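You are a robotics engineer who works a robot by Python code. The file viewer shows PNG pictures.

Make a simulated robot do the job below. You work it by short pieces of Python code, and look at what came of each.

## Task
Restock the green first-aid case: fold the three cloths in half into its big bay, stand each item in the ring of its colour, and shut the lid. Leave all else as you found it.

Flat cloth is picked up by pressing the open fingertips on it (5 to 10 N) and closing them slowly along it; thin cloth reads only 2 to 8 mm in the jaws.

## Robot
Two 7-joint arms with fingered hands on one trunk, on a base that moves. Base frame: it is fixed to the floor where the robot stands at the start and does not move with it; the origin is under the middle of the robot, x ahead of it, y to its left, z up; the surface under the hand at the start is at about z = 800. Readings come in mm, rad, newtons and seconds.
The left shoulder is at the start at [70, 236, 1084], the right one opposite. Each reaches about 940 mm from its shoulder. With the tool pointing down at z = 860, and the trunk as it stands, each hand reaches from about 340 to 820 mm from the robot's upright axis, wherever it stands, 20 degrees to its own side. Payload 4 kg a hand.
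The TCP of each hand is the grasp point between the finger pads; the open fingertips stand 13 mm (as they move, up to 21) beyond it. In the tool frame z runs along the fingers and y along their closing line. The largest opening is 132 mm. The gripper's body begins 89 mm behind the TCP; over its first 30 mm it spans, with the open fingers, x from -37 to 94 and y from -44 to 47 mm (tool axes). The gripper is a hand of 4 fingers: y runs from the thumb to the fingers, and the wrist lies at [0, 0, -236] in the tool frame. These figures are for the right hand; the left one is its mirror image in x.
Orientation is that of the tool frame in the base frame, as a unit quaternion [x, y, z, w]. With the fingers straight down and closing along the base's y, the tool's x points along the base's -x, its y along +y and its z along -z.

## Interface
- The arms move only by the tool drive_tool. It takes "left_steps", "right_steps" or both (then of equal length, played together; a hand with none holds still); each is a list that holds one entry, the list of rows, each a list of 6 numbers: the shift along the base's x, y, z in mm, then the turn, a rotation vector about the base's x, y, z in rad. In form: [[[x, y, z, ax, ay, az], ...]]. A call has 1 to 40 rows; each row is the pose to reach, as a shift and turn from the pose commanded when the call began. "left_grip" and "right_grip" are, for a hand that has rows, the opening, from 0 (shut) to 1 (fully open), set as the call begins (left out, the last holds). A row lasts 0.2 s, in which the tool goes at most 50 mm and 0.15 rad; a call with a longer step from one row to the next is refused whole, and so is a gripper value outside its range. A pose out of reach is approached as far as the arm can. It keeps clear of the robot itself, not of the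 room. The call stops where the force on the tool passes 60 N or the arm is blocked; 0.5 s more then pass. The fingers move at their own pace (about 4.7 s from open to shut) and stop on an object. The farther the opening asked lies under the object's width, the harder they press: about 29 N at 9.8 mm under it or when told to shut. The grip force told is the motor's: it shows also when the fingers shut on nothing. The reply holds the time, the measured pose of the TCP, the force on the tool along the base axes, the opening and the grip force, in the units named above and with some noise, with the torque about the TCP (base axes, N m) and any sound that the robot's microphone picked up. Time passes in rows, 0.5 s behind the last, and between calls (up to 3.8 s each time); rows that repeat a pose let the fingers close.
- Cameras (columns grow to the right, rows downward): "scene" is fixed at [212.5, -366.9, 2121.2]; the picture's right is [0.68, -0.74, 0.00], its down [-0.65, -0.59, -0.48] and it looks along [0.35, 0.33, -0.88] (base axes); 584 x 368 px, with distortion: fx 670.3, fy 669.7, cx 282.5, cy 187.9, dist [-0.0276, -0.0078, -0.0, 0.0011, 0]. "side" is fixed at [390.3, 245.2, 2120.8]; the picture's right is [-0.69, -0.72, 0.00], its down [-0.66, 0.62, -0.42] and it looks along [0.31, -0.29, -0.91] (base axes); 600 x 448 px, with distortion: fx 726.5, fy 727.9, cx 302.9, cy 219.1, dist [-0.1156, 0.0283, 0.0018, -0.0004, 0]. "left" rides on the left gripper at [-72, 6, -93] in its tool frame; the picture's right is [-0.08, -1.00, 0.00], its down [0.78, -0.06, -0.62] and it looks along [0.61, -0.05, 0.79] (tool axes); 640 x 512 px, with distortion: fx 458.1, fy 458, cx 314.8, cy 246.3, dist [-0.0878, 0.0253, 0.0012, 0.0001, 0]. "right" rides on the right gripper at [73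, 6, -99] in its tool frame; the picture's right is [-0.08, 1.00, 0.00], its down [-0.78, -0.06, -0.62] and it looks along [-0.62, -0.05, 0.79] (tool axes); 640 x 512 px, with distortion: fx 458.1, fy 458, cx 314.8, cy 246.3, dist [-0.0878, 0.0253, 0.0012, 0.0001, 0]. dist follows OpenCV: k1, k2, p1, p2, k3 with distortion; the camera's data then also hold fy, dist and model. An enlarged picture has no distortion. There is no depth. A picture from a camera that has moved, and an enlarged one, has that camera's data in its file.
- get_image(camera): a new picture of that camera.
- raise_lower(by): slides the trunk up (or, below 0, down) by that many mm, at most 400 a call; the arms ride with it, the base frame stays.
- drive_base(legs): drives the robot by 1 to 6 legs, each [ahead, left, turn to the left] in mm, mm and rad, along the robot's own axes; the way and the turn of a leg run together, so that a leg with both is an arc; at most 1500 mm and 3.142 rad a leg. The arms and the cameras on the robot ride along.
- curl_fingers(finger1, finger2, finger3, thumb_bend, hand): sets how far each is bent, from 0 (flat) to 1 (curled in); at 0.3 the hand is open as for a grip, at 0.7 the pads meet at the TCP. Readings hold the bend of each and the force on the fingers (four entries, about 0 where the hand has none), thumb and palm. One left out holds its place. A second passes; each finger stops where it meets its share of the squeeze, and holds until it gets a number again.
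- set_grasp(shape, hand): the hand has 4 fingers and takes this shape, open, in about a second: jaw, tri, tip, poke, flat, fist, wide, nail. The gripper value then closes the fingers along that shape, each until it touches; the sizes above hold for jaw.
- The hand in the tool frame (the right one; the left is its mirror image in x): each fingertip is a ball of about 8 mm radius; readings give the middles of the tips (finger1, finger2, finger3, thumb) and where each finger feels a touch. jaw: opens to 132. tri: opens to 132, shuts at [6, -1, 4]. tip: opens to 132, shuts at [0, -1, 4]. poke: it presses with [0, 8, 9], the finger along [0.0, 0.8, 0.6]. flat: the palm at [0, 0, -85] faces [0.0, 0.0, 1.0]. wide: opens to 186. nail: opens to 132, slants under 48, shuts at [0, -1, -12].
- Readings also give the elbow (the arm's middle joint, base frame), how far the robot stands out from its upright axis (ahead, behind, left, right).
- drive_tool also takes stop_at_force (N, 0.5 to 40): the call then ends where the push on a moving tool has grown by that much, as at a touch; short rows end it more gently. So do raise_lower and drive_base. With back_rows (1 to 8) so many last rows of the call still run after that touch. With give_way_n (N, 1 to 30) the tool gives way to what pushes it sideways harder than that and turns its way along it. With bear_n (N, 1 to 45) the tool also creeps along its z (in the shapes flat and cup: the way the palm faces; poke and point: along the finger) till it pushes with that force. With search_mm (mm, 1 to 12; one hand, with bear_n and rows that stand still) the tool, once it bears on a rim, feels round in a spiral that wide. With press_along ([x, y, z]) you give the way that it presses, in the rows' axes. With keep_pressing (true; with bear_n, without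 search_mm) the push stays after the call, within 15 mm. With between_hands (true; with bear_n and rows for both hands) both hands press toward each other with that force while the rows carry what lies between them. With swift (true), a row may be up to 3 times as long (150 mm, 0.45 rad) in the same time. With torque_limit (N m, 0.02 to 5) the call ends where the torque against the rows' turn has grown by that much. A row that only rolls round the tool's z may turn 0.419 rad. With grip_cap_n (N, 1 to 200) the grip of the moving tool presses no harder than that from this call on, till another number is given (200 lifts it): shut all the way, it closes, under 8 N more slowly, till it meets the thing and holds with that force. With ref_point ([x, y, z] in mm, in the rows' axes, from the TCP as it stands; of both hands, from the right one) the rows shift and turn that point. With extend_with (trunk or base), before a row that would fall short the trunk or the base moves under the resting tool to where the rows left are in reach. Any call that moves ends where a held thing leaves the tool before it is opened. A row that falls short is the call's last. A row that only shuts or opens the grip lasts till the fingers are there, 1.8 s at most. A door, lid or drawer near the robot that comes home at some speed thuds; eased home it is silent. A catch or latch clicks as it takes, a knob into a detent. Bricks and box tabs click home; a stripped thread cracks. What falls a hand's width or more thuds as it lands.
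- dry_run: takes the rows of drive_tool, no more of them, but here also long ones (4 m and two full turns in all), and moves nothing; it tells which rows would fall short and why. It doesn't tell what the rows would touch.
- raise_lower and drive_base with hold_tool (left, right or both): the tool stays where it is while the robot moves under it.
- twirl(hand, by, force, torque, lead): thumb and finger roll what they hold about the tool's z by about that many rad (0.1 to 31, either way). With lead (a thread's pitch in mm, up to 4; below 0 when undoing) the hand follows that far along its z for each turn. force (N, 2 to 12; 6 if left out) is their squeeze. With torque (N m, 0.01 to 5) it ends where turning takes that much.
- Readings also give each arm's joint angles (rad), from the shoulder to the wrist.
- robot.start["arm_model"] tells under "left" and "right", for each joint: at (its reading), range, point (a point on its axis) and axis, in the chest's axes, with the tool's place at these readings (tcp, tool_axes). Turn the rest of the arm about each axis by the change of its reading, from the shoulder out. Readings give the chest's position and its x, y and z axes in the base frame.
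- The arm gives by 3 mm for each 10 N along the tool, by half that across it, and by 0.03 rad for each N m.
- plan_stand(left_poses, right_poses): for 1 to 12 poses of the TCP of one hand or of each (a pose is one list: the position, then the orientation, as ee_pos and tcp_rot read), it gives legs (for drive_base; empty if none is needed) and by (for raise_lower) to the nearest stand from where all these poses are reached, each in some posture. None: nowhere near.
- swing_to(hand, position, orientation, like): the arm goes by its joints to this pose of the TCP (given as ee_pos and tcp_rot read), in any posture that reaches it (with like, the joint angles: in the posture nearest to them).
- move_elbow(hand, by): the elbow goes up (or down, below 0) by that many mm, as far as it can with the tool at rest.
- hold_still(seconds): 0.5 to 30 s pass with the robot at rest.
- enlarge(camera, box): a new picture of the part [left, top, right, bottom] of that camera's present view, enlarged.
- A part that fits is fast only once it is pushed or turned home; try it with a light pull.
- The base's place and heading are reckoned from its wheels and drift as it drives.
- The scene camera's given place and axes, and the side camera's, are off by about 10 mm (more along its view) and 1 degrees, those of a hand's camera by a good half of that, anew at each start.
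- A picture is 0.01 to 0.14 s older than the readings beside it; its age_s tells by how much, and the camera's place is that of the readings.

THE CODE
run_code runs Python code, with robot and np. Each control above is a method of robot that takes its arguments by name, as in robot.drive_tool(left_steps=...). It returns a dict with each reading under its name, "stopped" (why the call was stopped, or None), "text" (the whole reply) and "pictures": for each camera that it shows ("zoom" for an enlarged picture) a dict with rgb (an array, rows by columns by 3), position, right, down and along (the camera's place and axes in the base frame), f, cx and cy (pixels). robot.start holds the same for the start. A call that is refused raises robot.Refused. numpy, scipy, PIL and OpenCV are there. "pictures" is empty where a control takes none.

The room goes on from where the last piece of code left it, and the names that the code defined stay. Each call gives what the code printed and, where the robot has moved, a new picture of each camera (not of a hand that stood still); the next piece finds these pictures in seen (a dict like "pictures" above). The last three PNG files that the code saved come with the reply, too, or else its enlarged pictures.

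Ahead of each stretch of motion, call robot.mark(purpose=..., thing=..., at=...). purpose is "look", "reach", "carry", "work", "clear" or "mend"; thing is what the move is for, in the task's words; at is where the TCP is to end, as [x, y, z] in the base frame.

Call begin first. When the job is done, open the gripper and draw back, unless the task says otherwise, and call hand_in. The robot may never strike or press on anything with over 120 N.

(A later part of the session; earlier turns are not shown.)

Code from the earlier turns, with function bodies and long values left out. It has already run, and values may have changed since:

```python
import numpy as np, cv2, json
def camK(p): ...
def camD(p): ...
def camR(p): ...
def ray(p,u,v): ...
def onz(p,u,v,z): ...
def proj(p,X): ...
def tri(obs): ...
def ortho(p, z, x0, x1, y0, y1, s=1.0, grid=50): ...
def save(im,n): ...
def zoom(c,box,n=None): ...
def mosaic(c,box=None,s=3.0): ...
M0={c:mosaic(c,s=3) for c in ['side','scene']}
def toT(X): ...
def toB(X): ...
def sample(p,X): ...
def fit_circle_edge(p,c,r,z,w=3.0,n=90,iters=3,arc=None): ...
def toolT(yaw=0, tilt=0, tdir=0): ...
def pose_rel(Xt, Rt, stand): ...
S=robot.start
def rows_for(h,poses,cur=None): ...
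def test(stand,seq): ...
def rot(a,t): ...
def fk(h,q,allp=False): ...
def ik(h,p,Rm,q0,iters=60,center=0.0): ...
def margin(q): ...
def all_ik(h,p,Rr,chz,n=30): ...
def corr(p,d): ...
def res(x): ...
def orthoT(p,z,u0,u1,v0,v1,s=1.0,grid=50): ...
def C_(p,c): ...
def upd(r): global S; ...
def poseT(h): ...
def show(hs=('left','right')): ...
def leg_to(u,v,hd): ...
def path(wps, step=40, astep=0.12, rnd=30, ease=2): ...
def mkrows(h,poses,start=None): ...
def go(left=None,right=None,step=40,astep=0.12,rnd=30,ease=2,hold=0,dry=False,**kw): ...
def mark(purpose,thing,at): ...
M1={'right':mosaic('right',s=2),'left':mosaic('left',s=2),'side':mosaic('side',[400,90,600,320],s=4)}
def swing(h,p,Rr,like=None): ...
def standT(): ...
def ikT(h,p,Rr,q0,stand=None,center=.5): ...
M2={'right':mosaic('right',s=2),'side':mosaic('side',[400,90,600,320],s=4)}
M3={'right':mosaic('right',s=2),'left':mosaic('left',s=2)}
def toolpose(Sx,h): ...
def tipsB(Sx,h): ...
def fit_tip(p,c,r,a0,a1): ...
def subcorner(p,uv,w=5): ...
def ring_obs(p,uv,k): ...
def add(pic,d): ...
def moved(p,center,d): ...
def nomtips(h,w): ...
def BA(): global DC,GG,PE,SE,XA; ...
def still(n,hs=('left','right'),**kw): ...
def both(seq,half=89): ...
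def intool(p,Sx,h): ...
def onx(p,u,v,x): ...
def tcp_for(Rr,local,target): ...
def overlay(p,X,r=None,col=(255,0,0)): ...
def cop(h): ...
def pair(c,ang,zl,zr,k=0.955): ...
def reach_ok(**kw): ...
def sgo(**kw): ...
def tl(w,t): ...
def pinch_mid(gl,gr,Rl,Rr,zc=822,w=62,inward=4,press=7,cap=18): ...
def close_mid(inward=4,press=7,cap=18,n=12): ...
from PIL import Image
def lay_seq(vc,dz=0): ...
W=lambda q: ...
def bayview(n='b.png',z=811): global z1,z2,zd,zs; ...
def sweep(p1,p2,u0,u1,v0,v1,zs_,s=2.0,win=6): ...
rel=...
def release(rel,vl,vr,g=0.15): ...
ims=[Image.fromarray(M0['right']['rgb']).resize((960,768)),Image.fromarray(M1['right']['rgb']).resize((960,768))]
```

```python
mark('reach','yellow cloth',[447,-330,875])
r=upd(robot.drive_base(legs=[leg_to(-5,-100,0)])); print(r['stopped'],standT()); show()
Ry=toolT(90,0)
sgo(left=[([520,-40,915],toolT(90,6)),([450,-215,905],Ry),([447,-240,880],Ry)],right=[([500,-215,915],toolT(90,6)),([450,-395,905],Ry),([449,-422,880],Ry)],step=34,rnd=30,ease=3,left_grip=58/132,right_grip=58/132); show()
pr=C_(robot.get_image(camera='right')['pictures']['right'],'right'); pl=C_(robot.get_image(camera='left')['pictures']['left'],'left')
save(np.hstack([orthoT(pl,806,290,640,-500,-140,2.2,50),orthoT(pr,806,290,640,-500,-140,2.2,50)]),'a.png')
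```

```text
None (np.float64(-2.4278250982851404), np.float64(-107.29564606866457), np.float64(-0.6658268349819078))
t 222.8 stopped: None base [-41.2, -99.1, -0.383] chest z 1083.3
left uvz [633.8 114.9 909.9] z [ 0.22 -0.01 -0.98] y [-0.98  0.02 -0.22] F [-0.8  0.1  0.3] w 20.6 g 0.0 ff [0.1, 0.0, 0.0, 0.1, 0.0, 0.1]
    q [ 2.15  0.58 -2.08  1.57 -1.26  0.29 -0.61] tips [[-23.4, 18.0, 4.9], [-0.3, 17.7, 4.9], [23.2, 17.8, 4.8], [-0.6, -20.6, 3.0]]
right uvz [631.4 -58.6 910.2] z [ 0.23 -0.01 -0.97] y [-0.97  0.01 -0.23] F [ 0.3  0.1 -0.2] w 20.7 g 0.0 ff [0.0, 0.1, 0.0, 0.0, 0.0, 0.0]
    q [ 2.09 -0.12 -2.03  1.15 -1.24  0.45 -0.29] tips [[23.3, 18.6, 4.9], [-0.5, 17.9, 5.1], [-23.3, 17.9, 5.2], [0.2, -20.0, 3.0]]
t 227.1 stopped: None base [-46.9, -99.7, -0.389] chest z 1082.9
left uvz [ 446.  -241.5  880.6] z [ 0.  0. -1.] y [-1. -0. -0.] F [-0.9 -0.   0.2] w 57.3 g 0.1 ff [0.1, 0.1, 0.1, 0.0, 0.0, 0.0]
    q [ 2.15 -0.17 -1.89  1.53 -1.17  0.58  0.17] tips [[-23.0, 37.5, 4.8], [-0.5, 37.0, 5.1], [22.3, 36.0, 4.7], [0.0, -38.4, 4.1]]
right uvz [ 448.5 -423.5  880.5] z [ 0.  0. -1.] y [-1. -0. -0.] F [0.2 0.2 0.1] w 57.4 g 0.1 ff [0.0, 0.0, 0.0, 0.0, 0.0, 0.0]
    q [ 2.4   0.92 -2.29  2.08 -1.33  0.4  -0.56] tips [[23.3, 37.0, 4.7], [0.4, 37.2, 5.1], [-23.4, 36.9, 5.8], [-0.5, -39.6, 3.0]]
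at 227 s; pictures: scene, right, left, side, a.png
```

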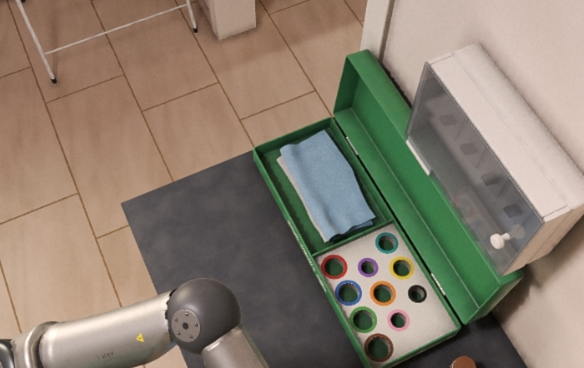

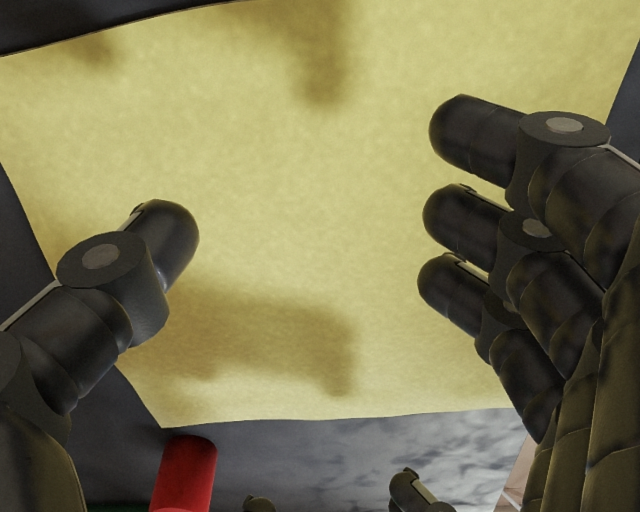

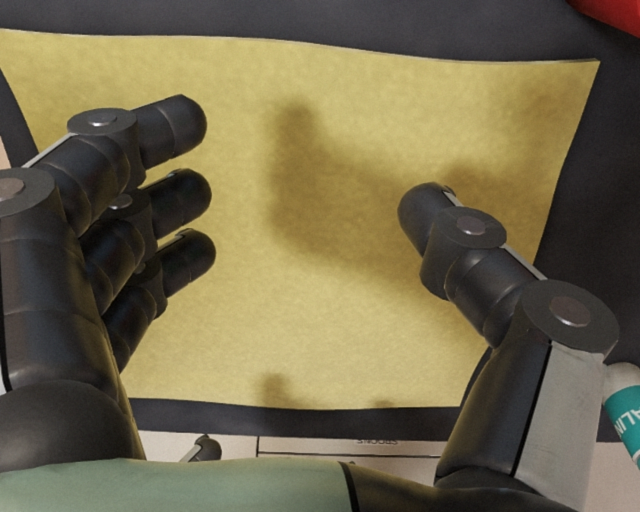

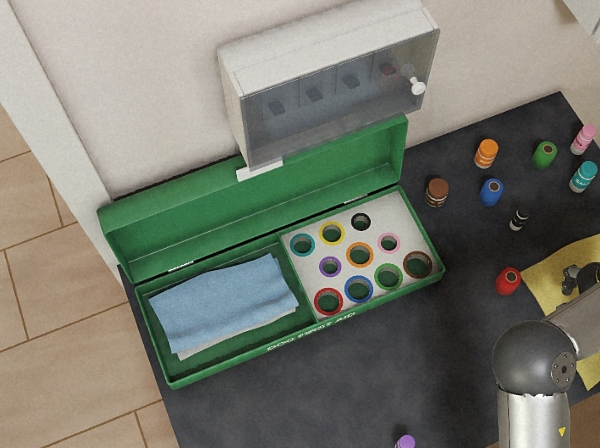

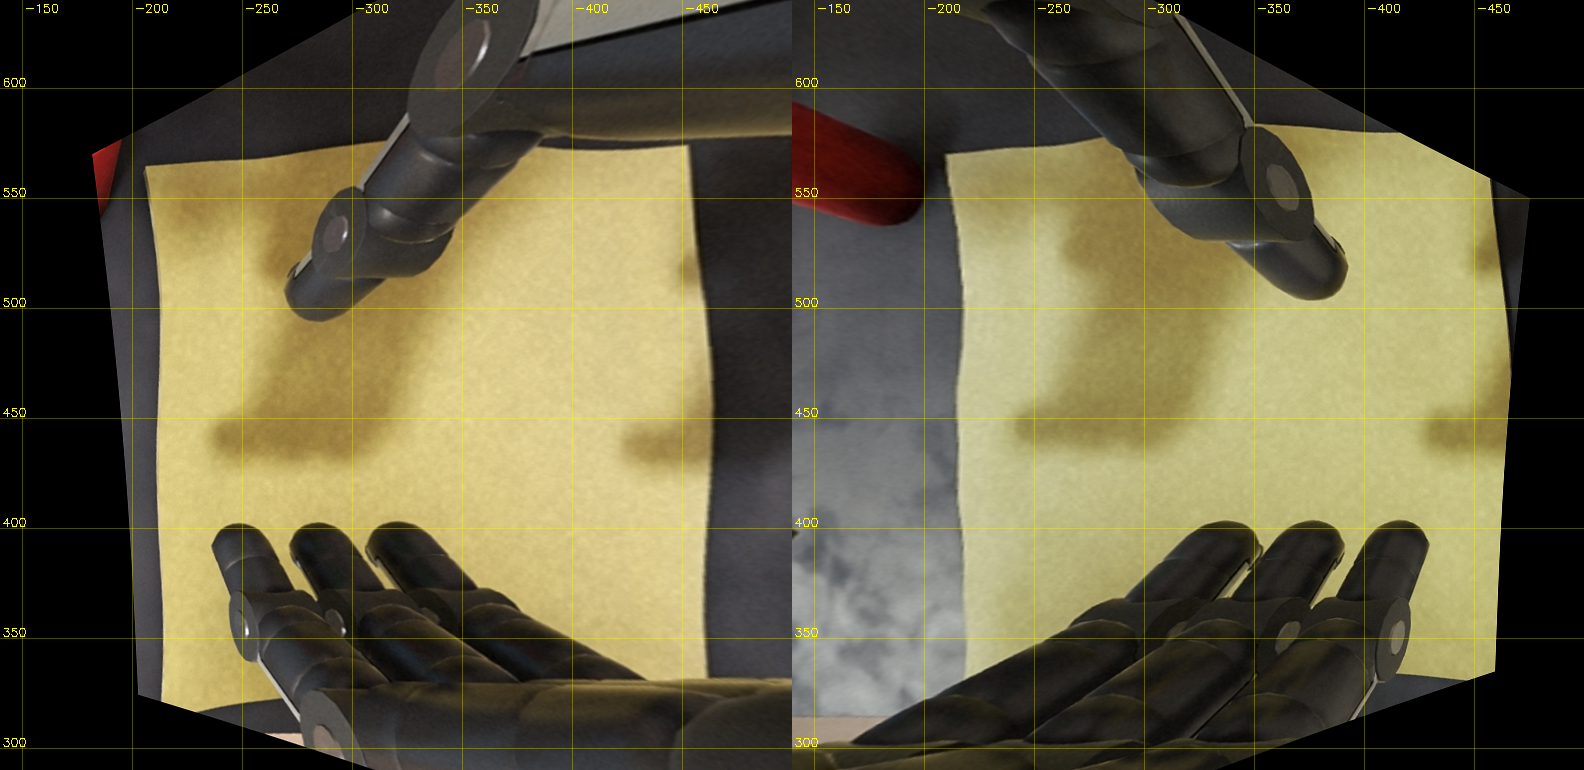

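```python
Ry=toolT(92,0); gl=[443,-245]; gr=[455,-432]
mark('reach','yellow cloth',[449,-338,818])
sgo(left=[([*gl,850],Ry),([*gl,822],Ry)],right=[([*gr,850],Ry),([*gr,822],Ry)],step=20,rnd=12)
still(4,bear_n=7); show(); cl,cr=cop('left'),cop('right'); print(cl,cr)
if abs(cl[0])<26 and abs(cr[0])<26 and abs(cl[1])<10 and abs(cr[1])<10:
    mark('work','yellow cloth',[449,-338,817]); close_mid(inward=4,press=7,cap=18,n=13)
```

```text
t 229.8 stopped: None base [-46.9, -99.7, -0.389] chest z 1083.0
left uvz [ 443.4 -245.3  816.7] z [-0.01 -0.   -1.  ] y [-1.   -0.04  0.01] F [-1.1 -0.8  6.8] w 57.4 g 0.1 ff [0.0, 0.0, 0.0, 0.0, 0.0, 0.1]
    q [ 2.02 -0.19 -1.94  1.53 -1.11  0.47  0.23] tips [[-23.0, 37.5, 4.8], [-0.5, 37.0, 5.1], [23.2, 37.8, 4.8], [0.0, -38.4, 4.1]]
right uvz [ 454.9 -432.2  816.8] z [-0.01 -0.   -1.  ] y [-1.   -0.03  0.01] F [ 1.3 -0.1  6. ] w 57.8 g 0.0 ff [0.0, 0.1, 0.1, 0.0, 0.1, 0.0]
    q [ 2.28  0.92 -2.35  2.05 -1.22  0.28 -0.6 ] tips [[23.9, 36.1, 5.0], [-0.2, 36.0, 5.4], [-23.4, 36.9, 5.8], [-0.5, -39.6, 3.0]]
[-8.48  8.36] [-27.4  -5.7]
at 230 s; pictures: scene, right, left, side
```

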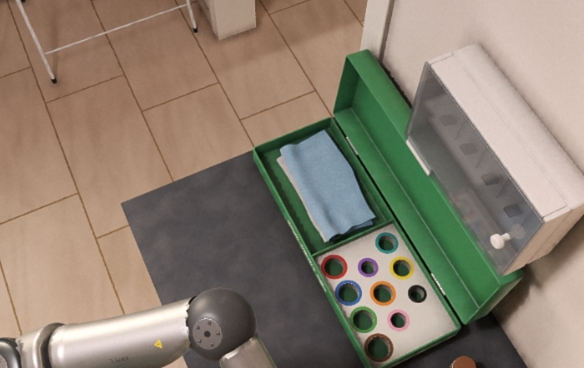

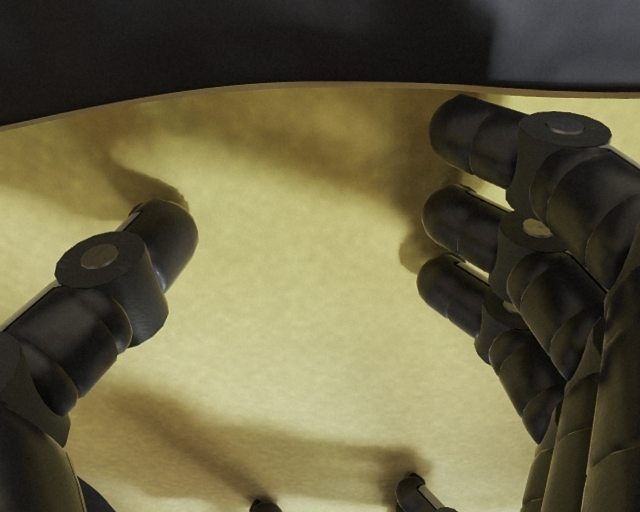

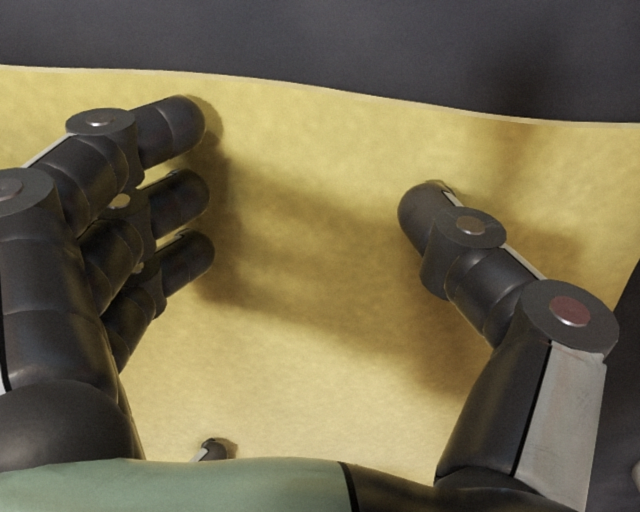

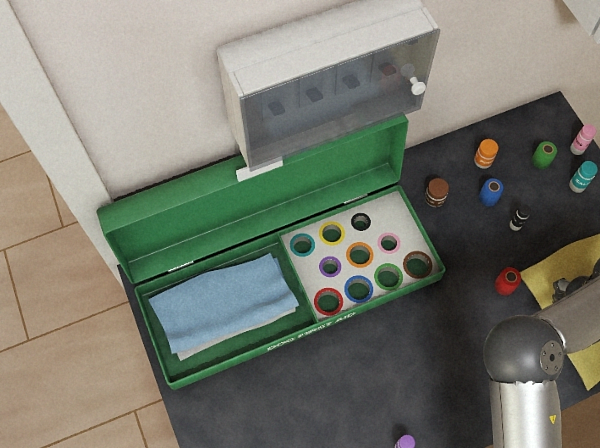

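```python
mark('work','yellow cloth',[449,-338,817])
a,_=poseT('left'); b,_=poseT('right'); d=(b-a)*[1,1,0]; d/=np.linalg.norm(d); n=13
rot=(toolT(92,-1.0)*toolT(92,0).inv()).as_rotvec()
rows=lambda sg,rv:[[[float(x) for x in np.r_[toB(sg*d*4*min(1,max(0,(i-3)/(n-5)))),toB(rv)]] for i in range(n)]]
r=upd(robot.drive_tool(left_steps=rows(1,np.zeros(3)),right_steps=rows(-1,rot),left_grip=0,right_grip=0,bear_n=7.5,grip_cap_n=18)); print(r['stopped']); show()
```

```text
None
t 232.9 stopped: None base [-46.9, -99.6, -0.389] chest z 1083.2
left uvz [ 441.  -249.2  817.9] z [-0.01 -0.   -1.  ] y [-1.   -0.03  0.01] F [-5.4  1.5  7.6] w 16.1 g 0.0 ff [0.1, 0.0, 0.1, 0.0, 0.1, 0.1]
    q [ 2.02 -0.2  -1.94  1.52 -1.11  0.47  0.23] tips [[-23.2, 17.6, 6.6], [-0.1, 15.0, 6.6], [23.1, 17.5, 7.0], [0.4, -20.0, 3.8]]
right uvz [ 452.6 -428.6  817.7] z [-0.02 -0.   -1.  ] y [-1.   -0.03  0.02] F [-5.5 -2.2  9.4] w 30.4 g 0.0 ff [0.1, 0.0, 0.1, 0.0, 0.0, 0.0]
    q [ 2.27  0.91 -2.35  2.04 -1.23  0.29 -0.6 ] tips [[22.6, 16.3, 5.8], [-0.5, 13.1, 4.4], [-23.6, 12.6, 6.7], [-0.7, -37.4, 4.2]]
at 233 s; pictures: scene, right, left, side
```

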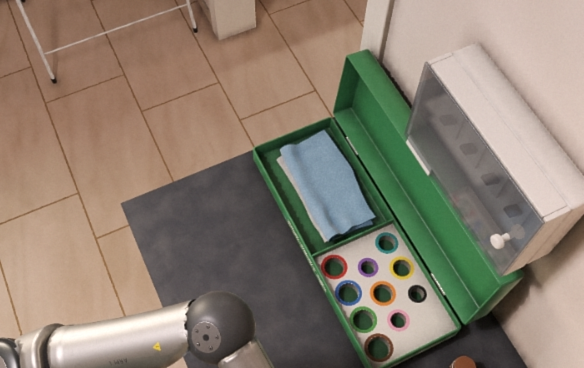

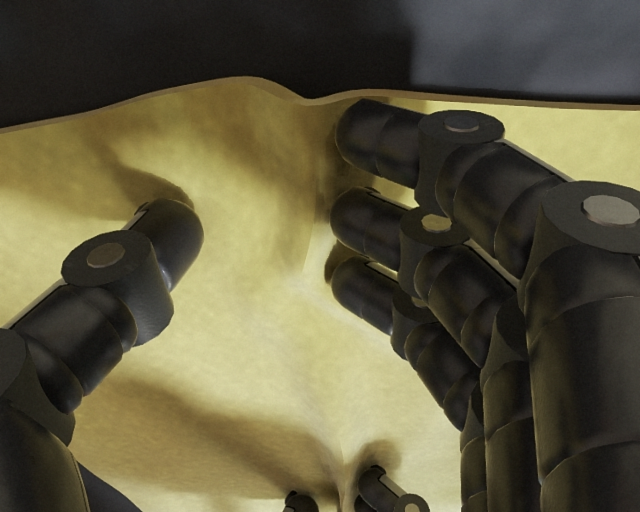

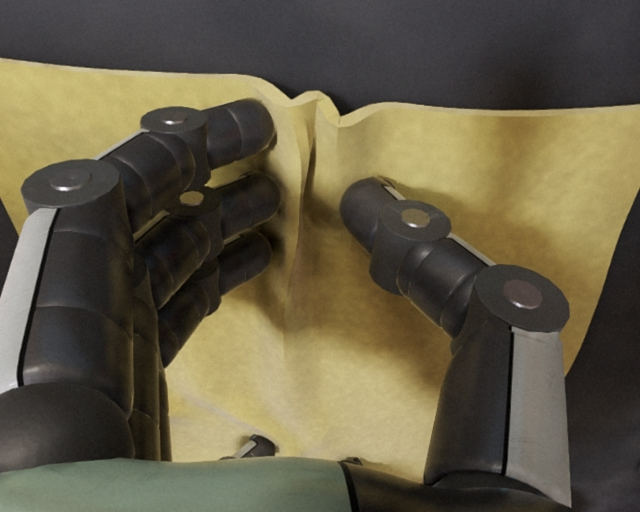

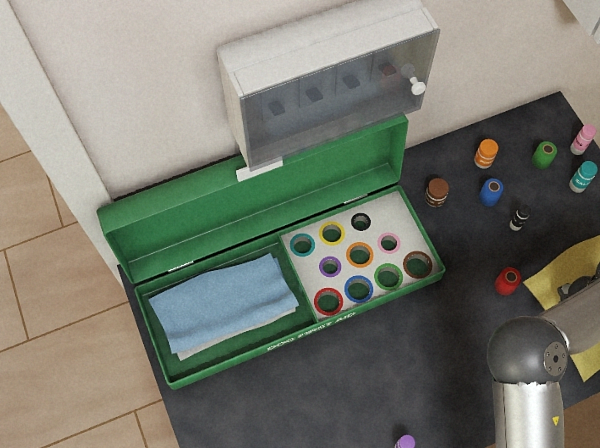

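```python
still(5,left_grip=0,right_grip=0,bear_n=6,grip_cap_n=18); show()
```

```text
t 235.1 stopped: None base [-46.9, -99.6, -0.389] chest z 1083.1
left uvz [ 442.3 -249.9  816.1] z [-0.01 -0.   -1.  ] y [-1.   -0.04  0.01] F [-1.8 -0.6  6.2] w 10.8 g 17.9 ff [0.0, 0.1, 0.0, 0.0, 0.1, 0.1]
    q [ 2.02 -0.2  -1.94  1.52 -1.11  0.47  0.23] tips [[-23.5, 5.7, 3.0], [-0.6, 8.5, 4.8], [23.4, 7.0, 1.8], [0.0, -12.3, 1.1]]
right uvz [ 453.9 -427.8  816.6] z [-0.02  0.   -1.  ] y [-1.   -0.03  0.02] F [-2.4  1.4  5.8] w 8.8 g 18.3 ff [0.1, 0.0, 0.1, 0.1, 0.0, 0.0]
    q [ 2.27  0.91 -2.35  2.04 -1.22  0.29 -0.6 ] tips [[23.4, -3.3, 3.2], [0.1, -0.4, 4.1], [-22.9, -3.2, 4.2], [0.9, -23.3, 2.1]]
at 235 s; pictures: scene, right, left, side
```

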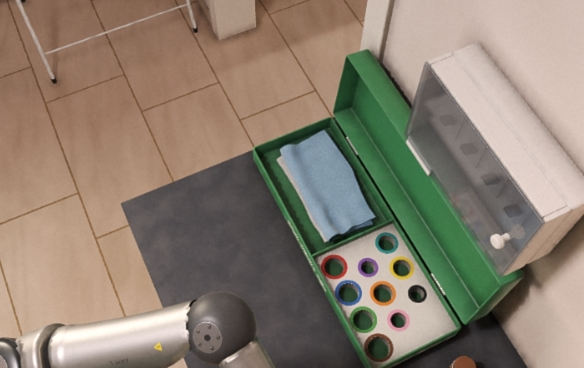

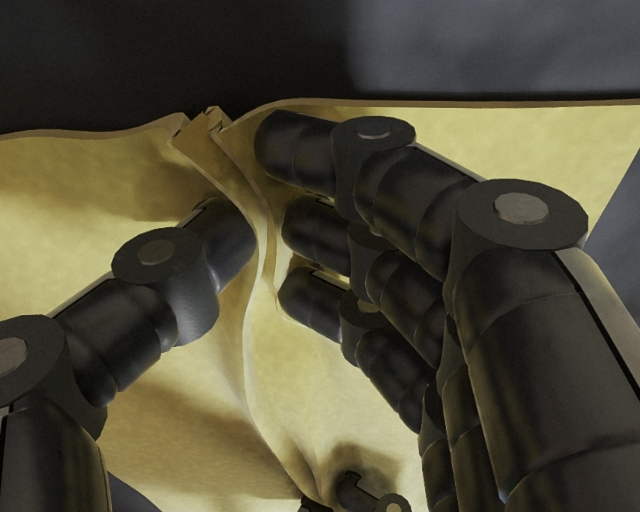

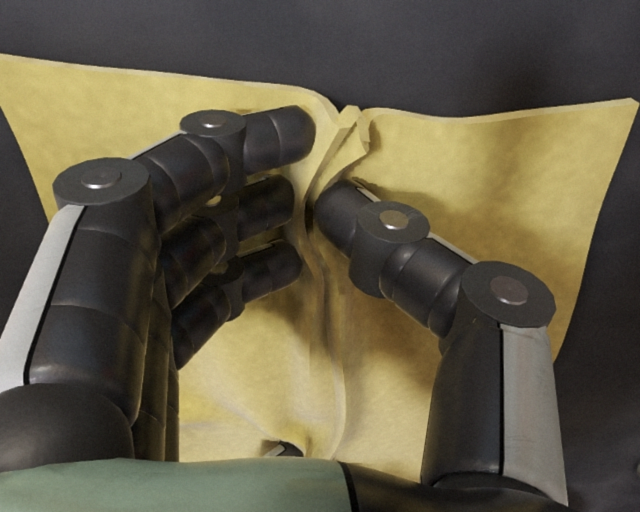

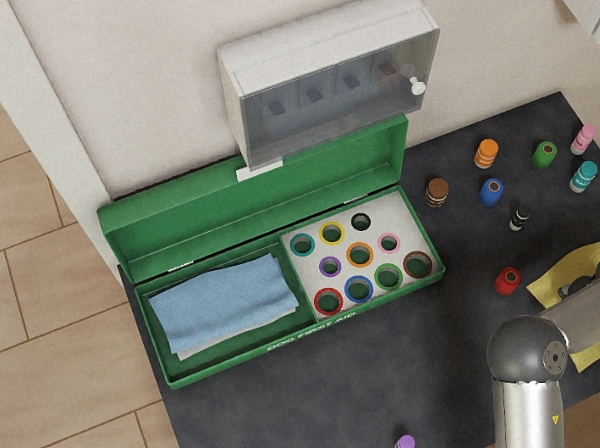

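```python
a,Ra=poseT('left'); b,Rb=poseT('right')
L=[(np.r_[a[:2]+[0,-1],855],Ra),([452,-245,940],toolT(90,4)),([465,-225,988],toolT(90,8))]
Rr_=[(np.r_[b[:2]+[-2,1.5],855],Rb),([450,-245-175,940],toolT(90,4)),([459,-225-175,988],toolT(90,8))]
mark('carry','yellow cloth',[462,-312,988])
sgo(left=L,right=Rr_,step=20,rnd=20,grip_cap_n=13); show()
```

```text
t 237.8 stopped: None base [-46.9, -99.7, -0.389] chest z 1083.2
left uvz [ 466.1 -224.4  985.7] z [ 0.14  0.   -0.99] y [-0.99  0.   -0.14] F [-0.8 -0.7  0.1] w 7.5 g 12.8 ff [0.0, 0.0, 0.0, 0.1, 0.0, 0.0]
    q [ 2.39 -0.12 -1.88  1.54 -1.2   0.68  0.13] tips [[-22.8, 5.0, 3.3], [0.2, 9.5, 6.8], [22.8, 7.2, 2.9], [0.1, -13.2, 1.4]]
right uvz [ 460.3 -400.   985.5] z [ 0.14 -0.   -0.99] y [-0.99  0.   -0.14] F [ 0.2  0.5 -0.3] w 6.8 g 13.4 ff [0.0, 0.0, 0.0, 0.1, 0.1, 0.0]
    q [ 2.64  0.85 -2.24  2.08 -1.37  0.53 -0.51] tips [[22.7, -3.5, 3.3], [0.2, 0.4, 5.5], [-23.2, -4.1, 3.3], [-0.2, -23.2, 2.1]]
at 238 s; pictures: scene, right, left, side
```

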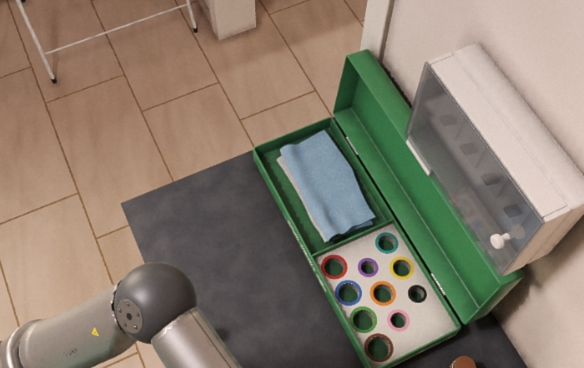

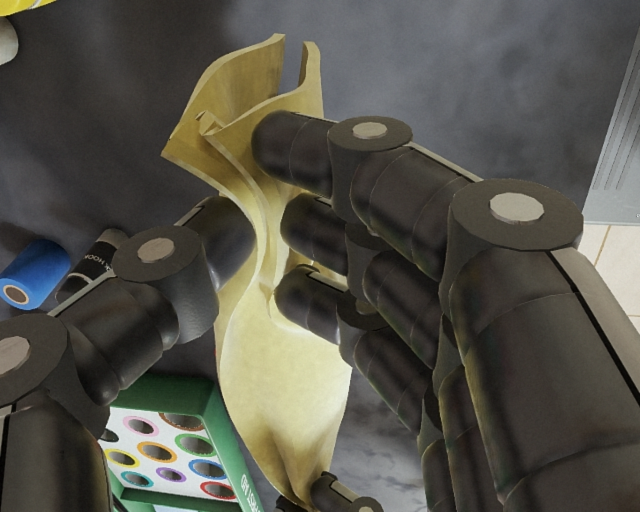

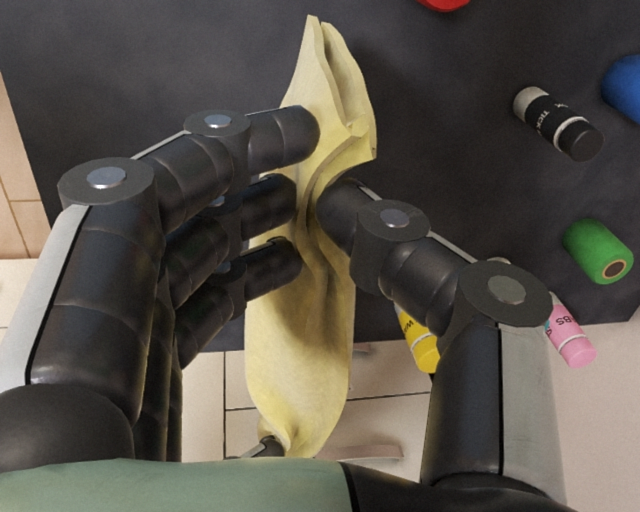

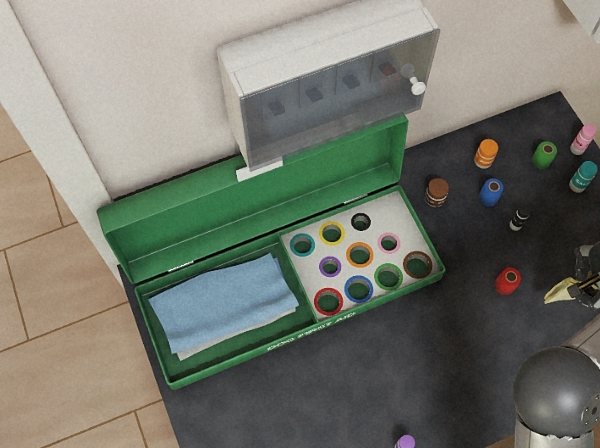

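```python
PY=dict(left=seen['left'],right=seen['right'],S=dict(S))
mark('carry','yellow cloth',[765,343,968])
r=upd(robot.drive_base(legs=[leg_to(-5,197,0)])); print(r['stopped'],standT()); show()
def both2(seq,half=87.5,dur=-6):
    return dict(left=[([u,v+half,z],toolT(90,t)) for u,v,z,t in seq],right=[([u+dur,v-half,z],toolT(90,t)) for u,v,z,t in seq])
seq=[(540,150,990,14),(660,310,990,28),(725,343,986,34),(768,343,970,37)]
sgo(**both2(seq),step=26,rnd=40,ease=3); show()
z1=zoom('scene',[300,100,420,240],'a.png')
```

```text
None (np.float64(-4.488144951548932), np.float64(210.2011335718575), np.float64(0.13631407820124544))
t 240.4 stopped: None base [72.1, 197.5, -0.369] chest z 1083.2
left uvz [469.2  98.1 985.5] z [ 0.14  0.01 -0.99] y [-0.99 -0.01 -0.14] F [-0.7 -0.4  0.2] w 7.3 g 13.1 ff [0.1, 0.1, 0.0, 0.1, 0.1, 0.1]
    q [ 2.39 -0.12 -1.88  1.54 -1.2   0.68  0.13] tips [[-22.8, 5.0, 3.3], [0.2, 9.5, 6.8], [22.8, 7.2, 2.9], [0.1, -13.2, 1.4]]
right uvz [465.3 -77.9 985.6] z [ 0.14 -0.   -0.99] y [-0.99 -0.02 -0.14] F [ 0.2  0.7 -0.3] w 6.8 g 13.3 ff [0.0, 0.0, 0.1, 0.1, 0.1, 0.0]
    q [ 2.64  0.85 -2.24  2.08 -1.37  0.53 -0.51] tips [[22.7, -3.5, 3.3], [0.2, 0.4, 5.5], [-23.2, -4.1, 3.3], [-0.2, -23.2, 2.1]]
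t 246.0 stopped: None base [72.2, 197.6, -0.369] chest z 1083.0
left uvz [768.3 428.6 970.7] z [ 0.6  -0.01 -0.8 ] y [-0.8  0.  -0.6] F [-0.6 -1.5  0.1] w 6.9 g 12.9 ff [0.1, 0.0, 0.0, 0.0, 0.0, 0.0]
    q [ 2.19  0.49 -2.2   1.41 -0.93  0.07 -0.62] tips [[-22.9, 4.3, 2.9], [-0.6, 7.5, 4.8], [22.9, 6.5, 2.8], [0.1, -13.2, 1.4]]
right uvz [762.3 254.  969.7] z [ 0.6 -0.  -0.8] y [-0.8 -0.  -0.6] F [0.1 1.6 0. ] w 6.6 g 13.1 ff [0.0, 0.0, 0.1, 0.0, 0.0, 0.0]
    q [ 2.12 -0.16 -2.17  1.   -1.01  0.21 -0.32] tips [[22.7, -3.5, 3.3], [0.0, -1.2, 5.0], [-23.2, -4.1, 3.3], [-0.2, -23.2, 2.1]]
at 246 s; pictures: scene, right, left, side, a.png
```

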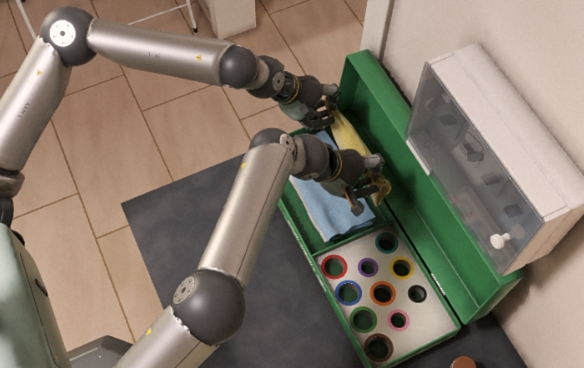

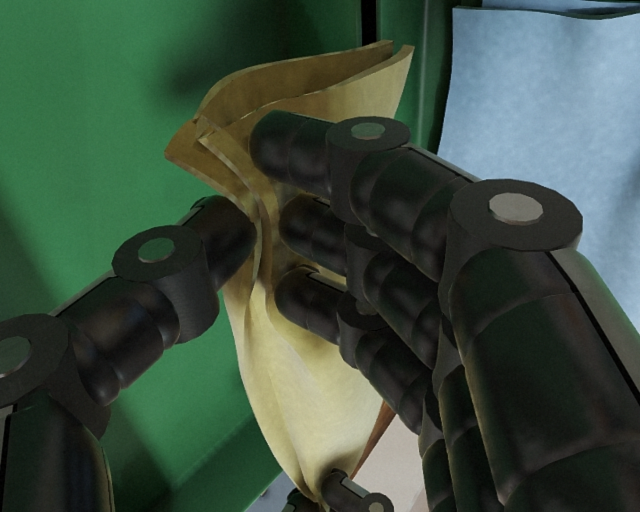

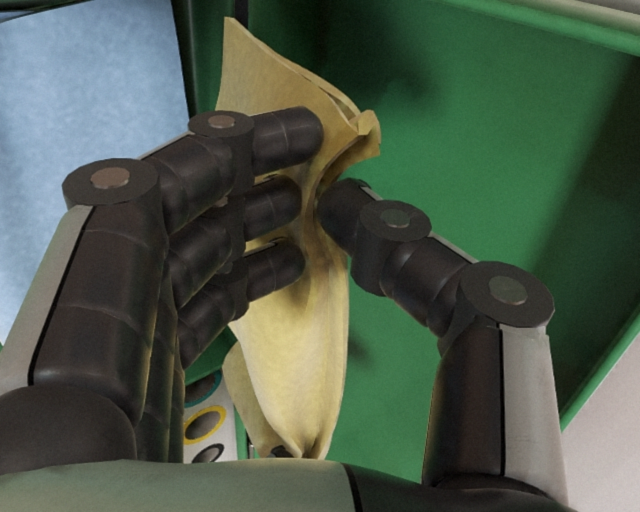

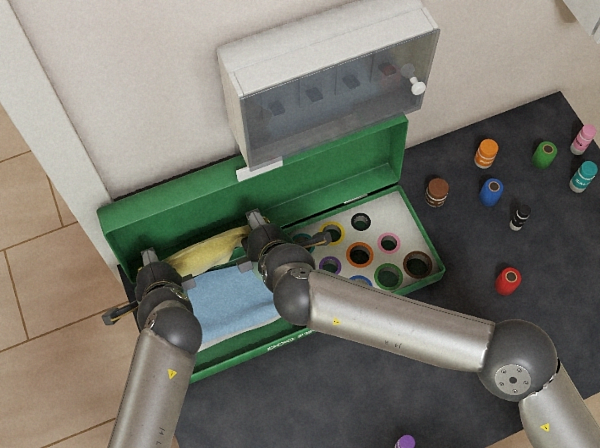

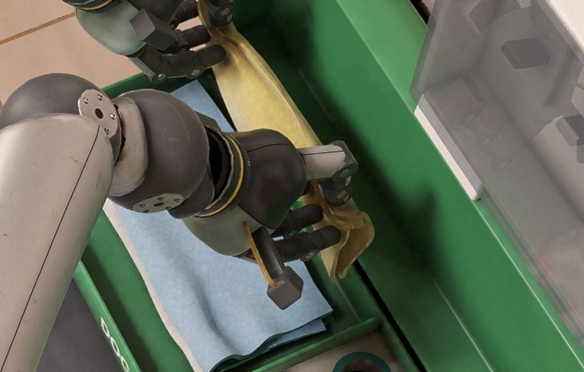

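```python
zs=C_(z1,'scene'); pr=C_(seen['right'],'right'); pl=C_(seen['left'],'left')
for z in (822,828): print('blue FR',toT(onz(pr,453,8,z)).round(),toT(onz(zs,333,310,z)).round())
X,e=tri([(zs,331,279),(pr,413,46)]); print(toT(X).round(),e)
for z in [855,865,875]: print(z,toT(onz(pl,225,17,z)).round(),toT(onz(pr,413,46,z)).round(),toT(onz(pr,391,41,z)).round(),toT(onz(zs,331,279,z)).round())
ims=[]
for p in (pl,pr):
    im=p['rgb'].copy()
    for a_,b_ in [((810,205,845),(810,482,845)),((624,482,845),(810,482,845)),((624,205,845),(810,205,845))]:
        pts=proj(p,np.array([toB(np.array(a_)+t*(np.array(b_)-a_)) for t in np.linspace(0,1,25)]))
        for q in pts: cv2.circle(im,(int(q[0]),int(q[1])),2,(255,0,0),-1)
    ims.append(im)
save(np.hstack(ims),'a.png')
```

```text
blue FR [790. 229. 822.] [791. 231. 822.]
blue FR [787. 228. 828.] [789. 228. 828.]
[783. 234. 875.] [1.1889855478181752, 1.188985547818086]
855 [804. 458. 855.] [792. 239. 855.] [803. 238. 855.] [792. 243. 855.]
865 [799. 460. 865.] [787. 236. 865.] [797. 235. 865.] [788. 239. 865.]
875 [794. 462. 875.] [782. 233. 875.] [792. 232. 875.] [784. 235. 875.]
at 246 s; pictures: a.png
```

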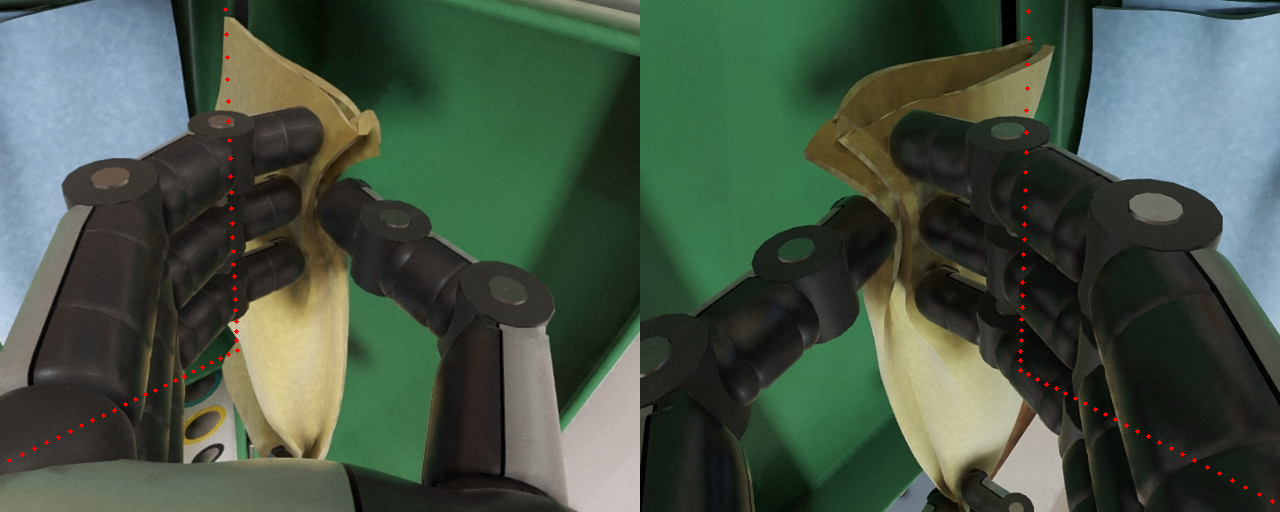

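```python
mark('carry','yellow cloth',[680,342,853])
sgo(**both2([(767,342,955,37),(763,342,938,37),(747,342,917,36),(720,342,888,34),(700,342,866,32),(683,342,853,31)],87.5),step=11,rnd=10); show(); bayview(z=830)
```

```text
t 249.9 stopped: None base [72.2, 197.6, -0.369] chest z 1083.3
left uvz [682.5 429.6 852.2] z [ 0.52  0.01 -0.86] y [-0.86  0.   -0.52] F [-0.5 -1.9  0.3] w 6.8 g 13.0 ff [0.0, 0.0, 0.0, 0.0, 0.1, 0.0]
    q [ 2.03  0.65 -2.12  1.73 -0.99 -0.16 -0.52] tips [[-22.9, 4.3, 2.9], [-0.3, 9.2, 6.4], [22.9, 6.5, 2.8], [0.1, -13.2, 1.4]]
right uvz [676.2 253.7 853.1] z [ 0.52  0.01 -0.85] y [-0.85  0.   -0.52] F [0.5 1.8 0.1] w 6.5 g 12.7 ff [0.0, 0.0, 0.0, 0.1, 0.1, 0.1]
    q [ 2.02 -0.05 -2.11  1.39 -1.02 -0.   -0.1 ] tips [[22.7, -3.5, 3.3], [0.3, -0.2, 5.3], [-23.2, -4.1, 3.3], [-0.2, -23.2, 2.1]]
at 250 s; pictures: scene, right, left, side, b.png
```

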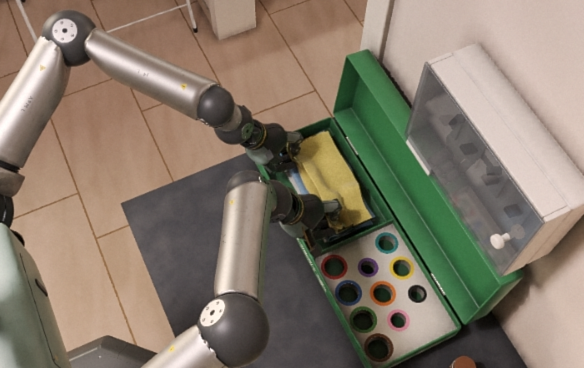

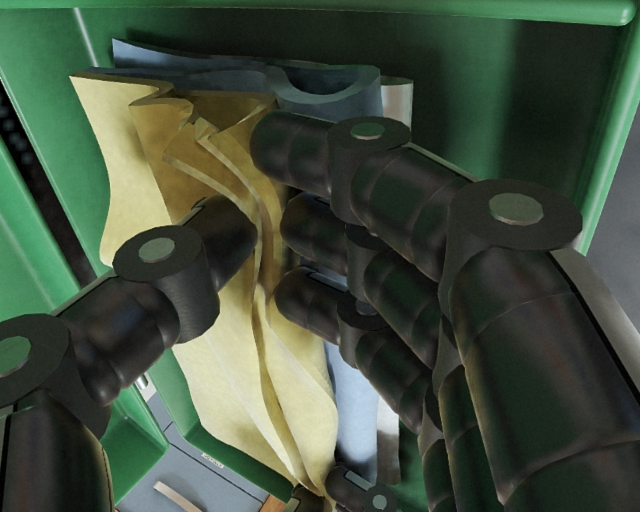

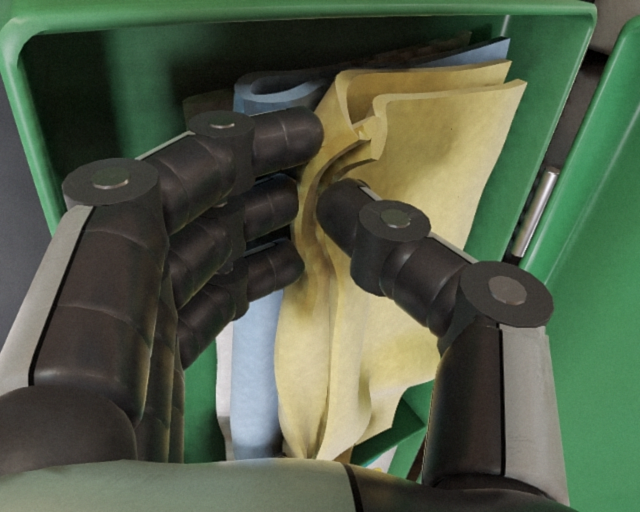

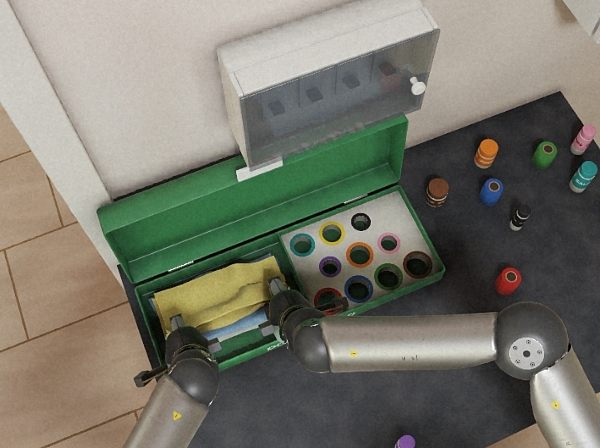

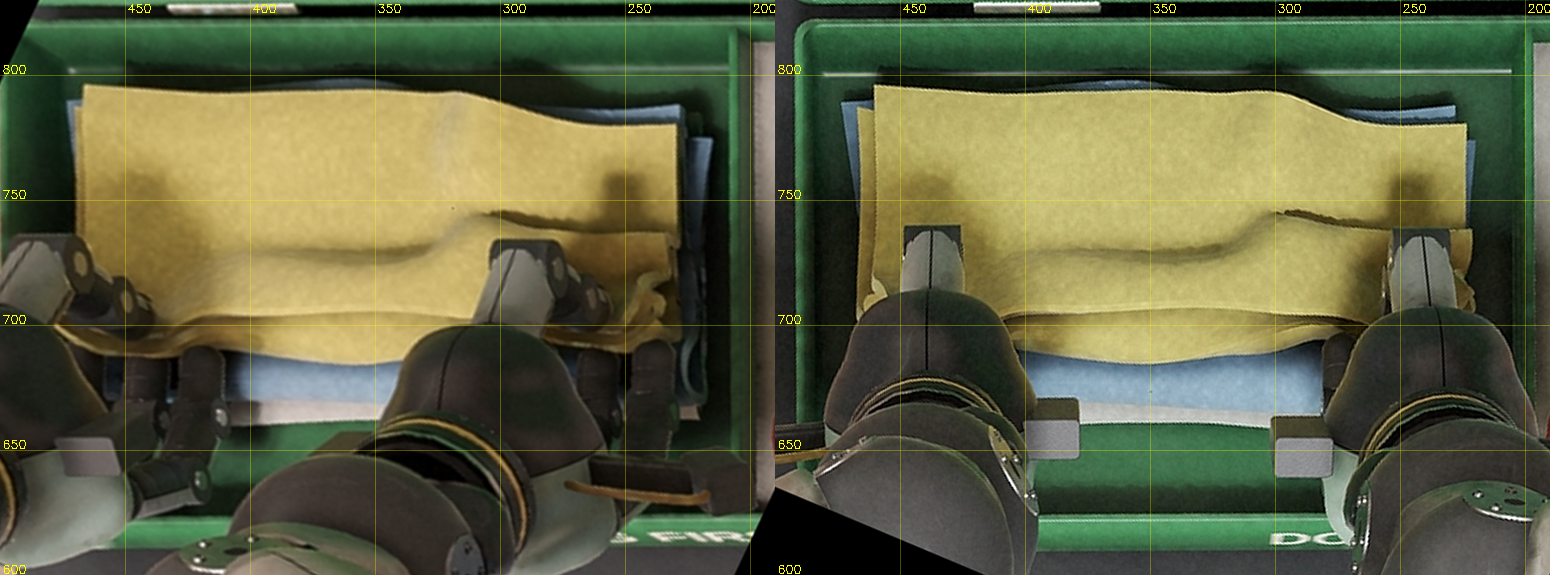

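```python
rel=[(678,853,28),(675,854,24),(673,855,20),(670,856,16),(666,856,12),(661,856,9),(655,857,7),(649,861,7),(644,871,8),(639,886,10),(635,902,12),(633,912,13)]
mark('clear','yellow cloth',[630,342,912])
r=upd(robot.drive_tool(left_steps=mkrows('left',[(np.array([u,429.5,z]),toolT(90,t)) for u,z,t in rel]),right_steps=mkrows('right',[(np.array([u-5,254,z]),toolT(90,t)) for u,z,t in rel]),left_grip=0.15,right_grip=0.15)); print(r['stopped']); show(); bayview(z=832)
```

```text
None
t 252.8 stopped: None base [72.2, 197.6, -0.369] chest z 1083.4
left uvz [633.5 430.  912.5] z [ 0.22 -0.   -0.97] y [-0.97 -0.   -0.22] F [-0.6  0.1  0.2] w 19.2 g 0.0 ff [0.0, 0.0, 0.0, 0.0, 0.1, 0.0]
    q [ 2.13  0.57 -2.05  1.56 -1.29  0.29 -0.61] tips [[-22.6, 17.6, 4.5], [-0.7, 18.1, 6.3], [22.2, 17.8, 4.7], [0.3, -20.1, 3.8]]
right uvz [628.2 255.2 912.3] z [ 0.22 -0.01 -0.98] y [-0.98 -0.   -0.22] F [ 0.2 -0.   0. ] w 19.2 g 0.1 ff [0.0, 0.1, 0.1, 0.0, 0.1, 0.0]
    q [ 2.12 -0.1  -2.06  1.2  -1.2   0.48 -0.26] tips [[22.6, 17.7, 5.3], [-0.1, 18.5, 4.7], [-22.7, 18.9, 4.6], [-0.1, -19.4, 3.2]]
at 253 s; pictures: scene, right, left, side, b.png
```

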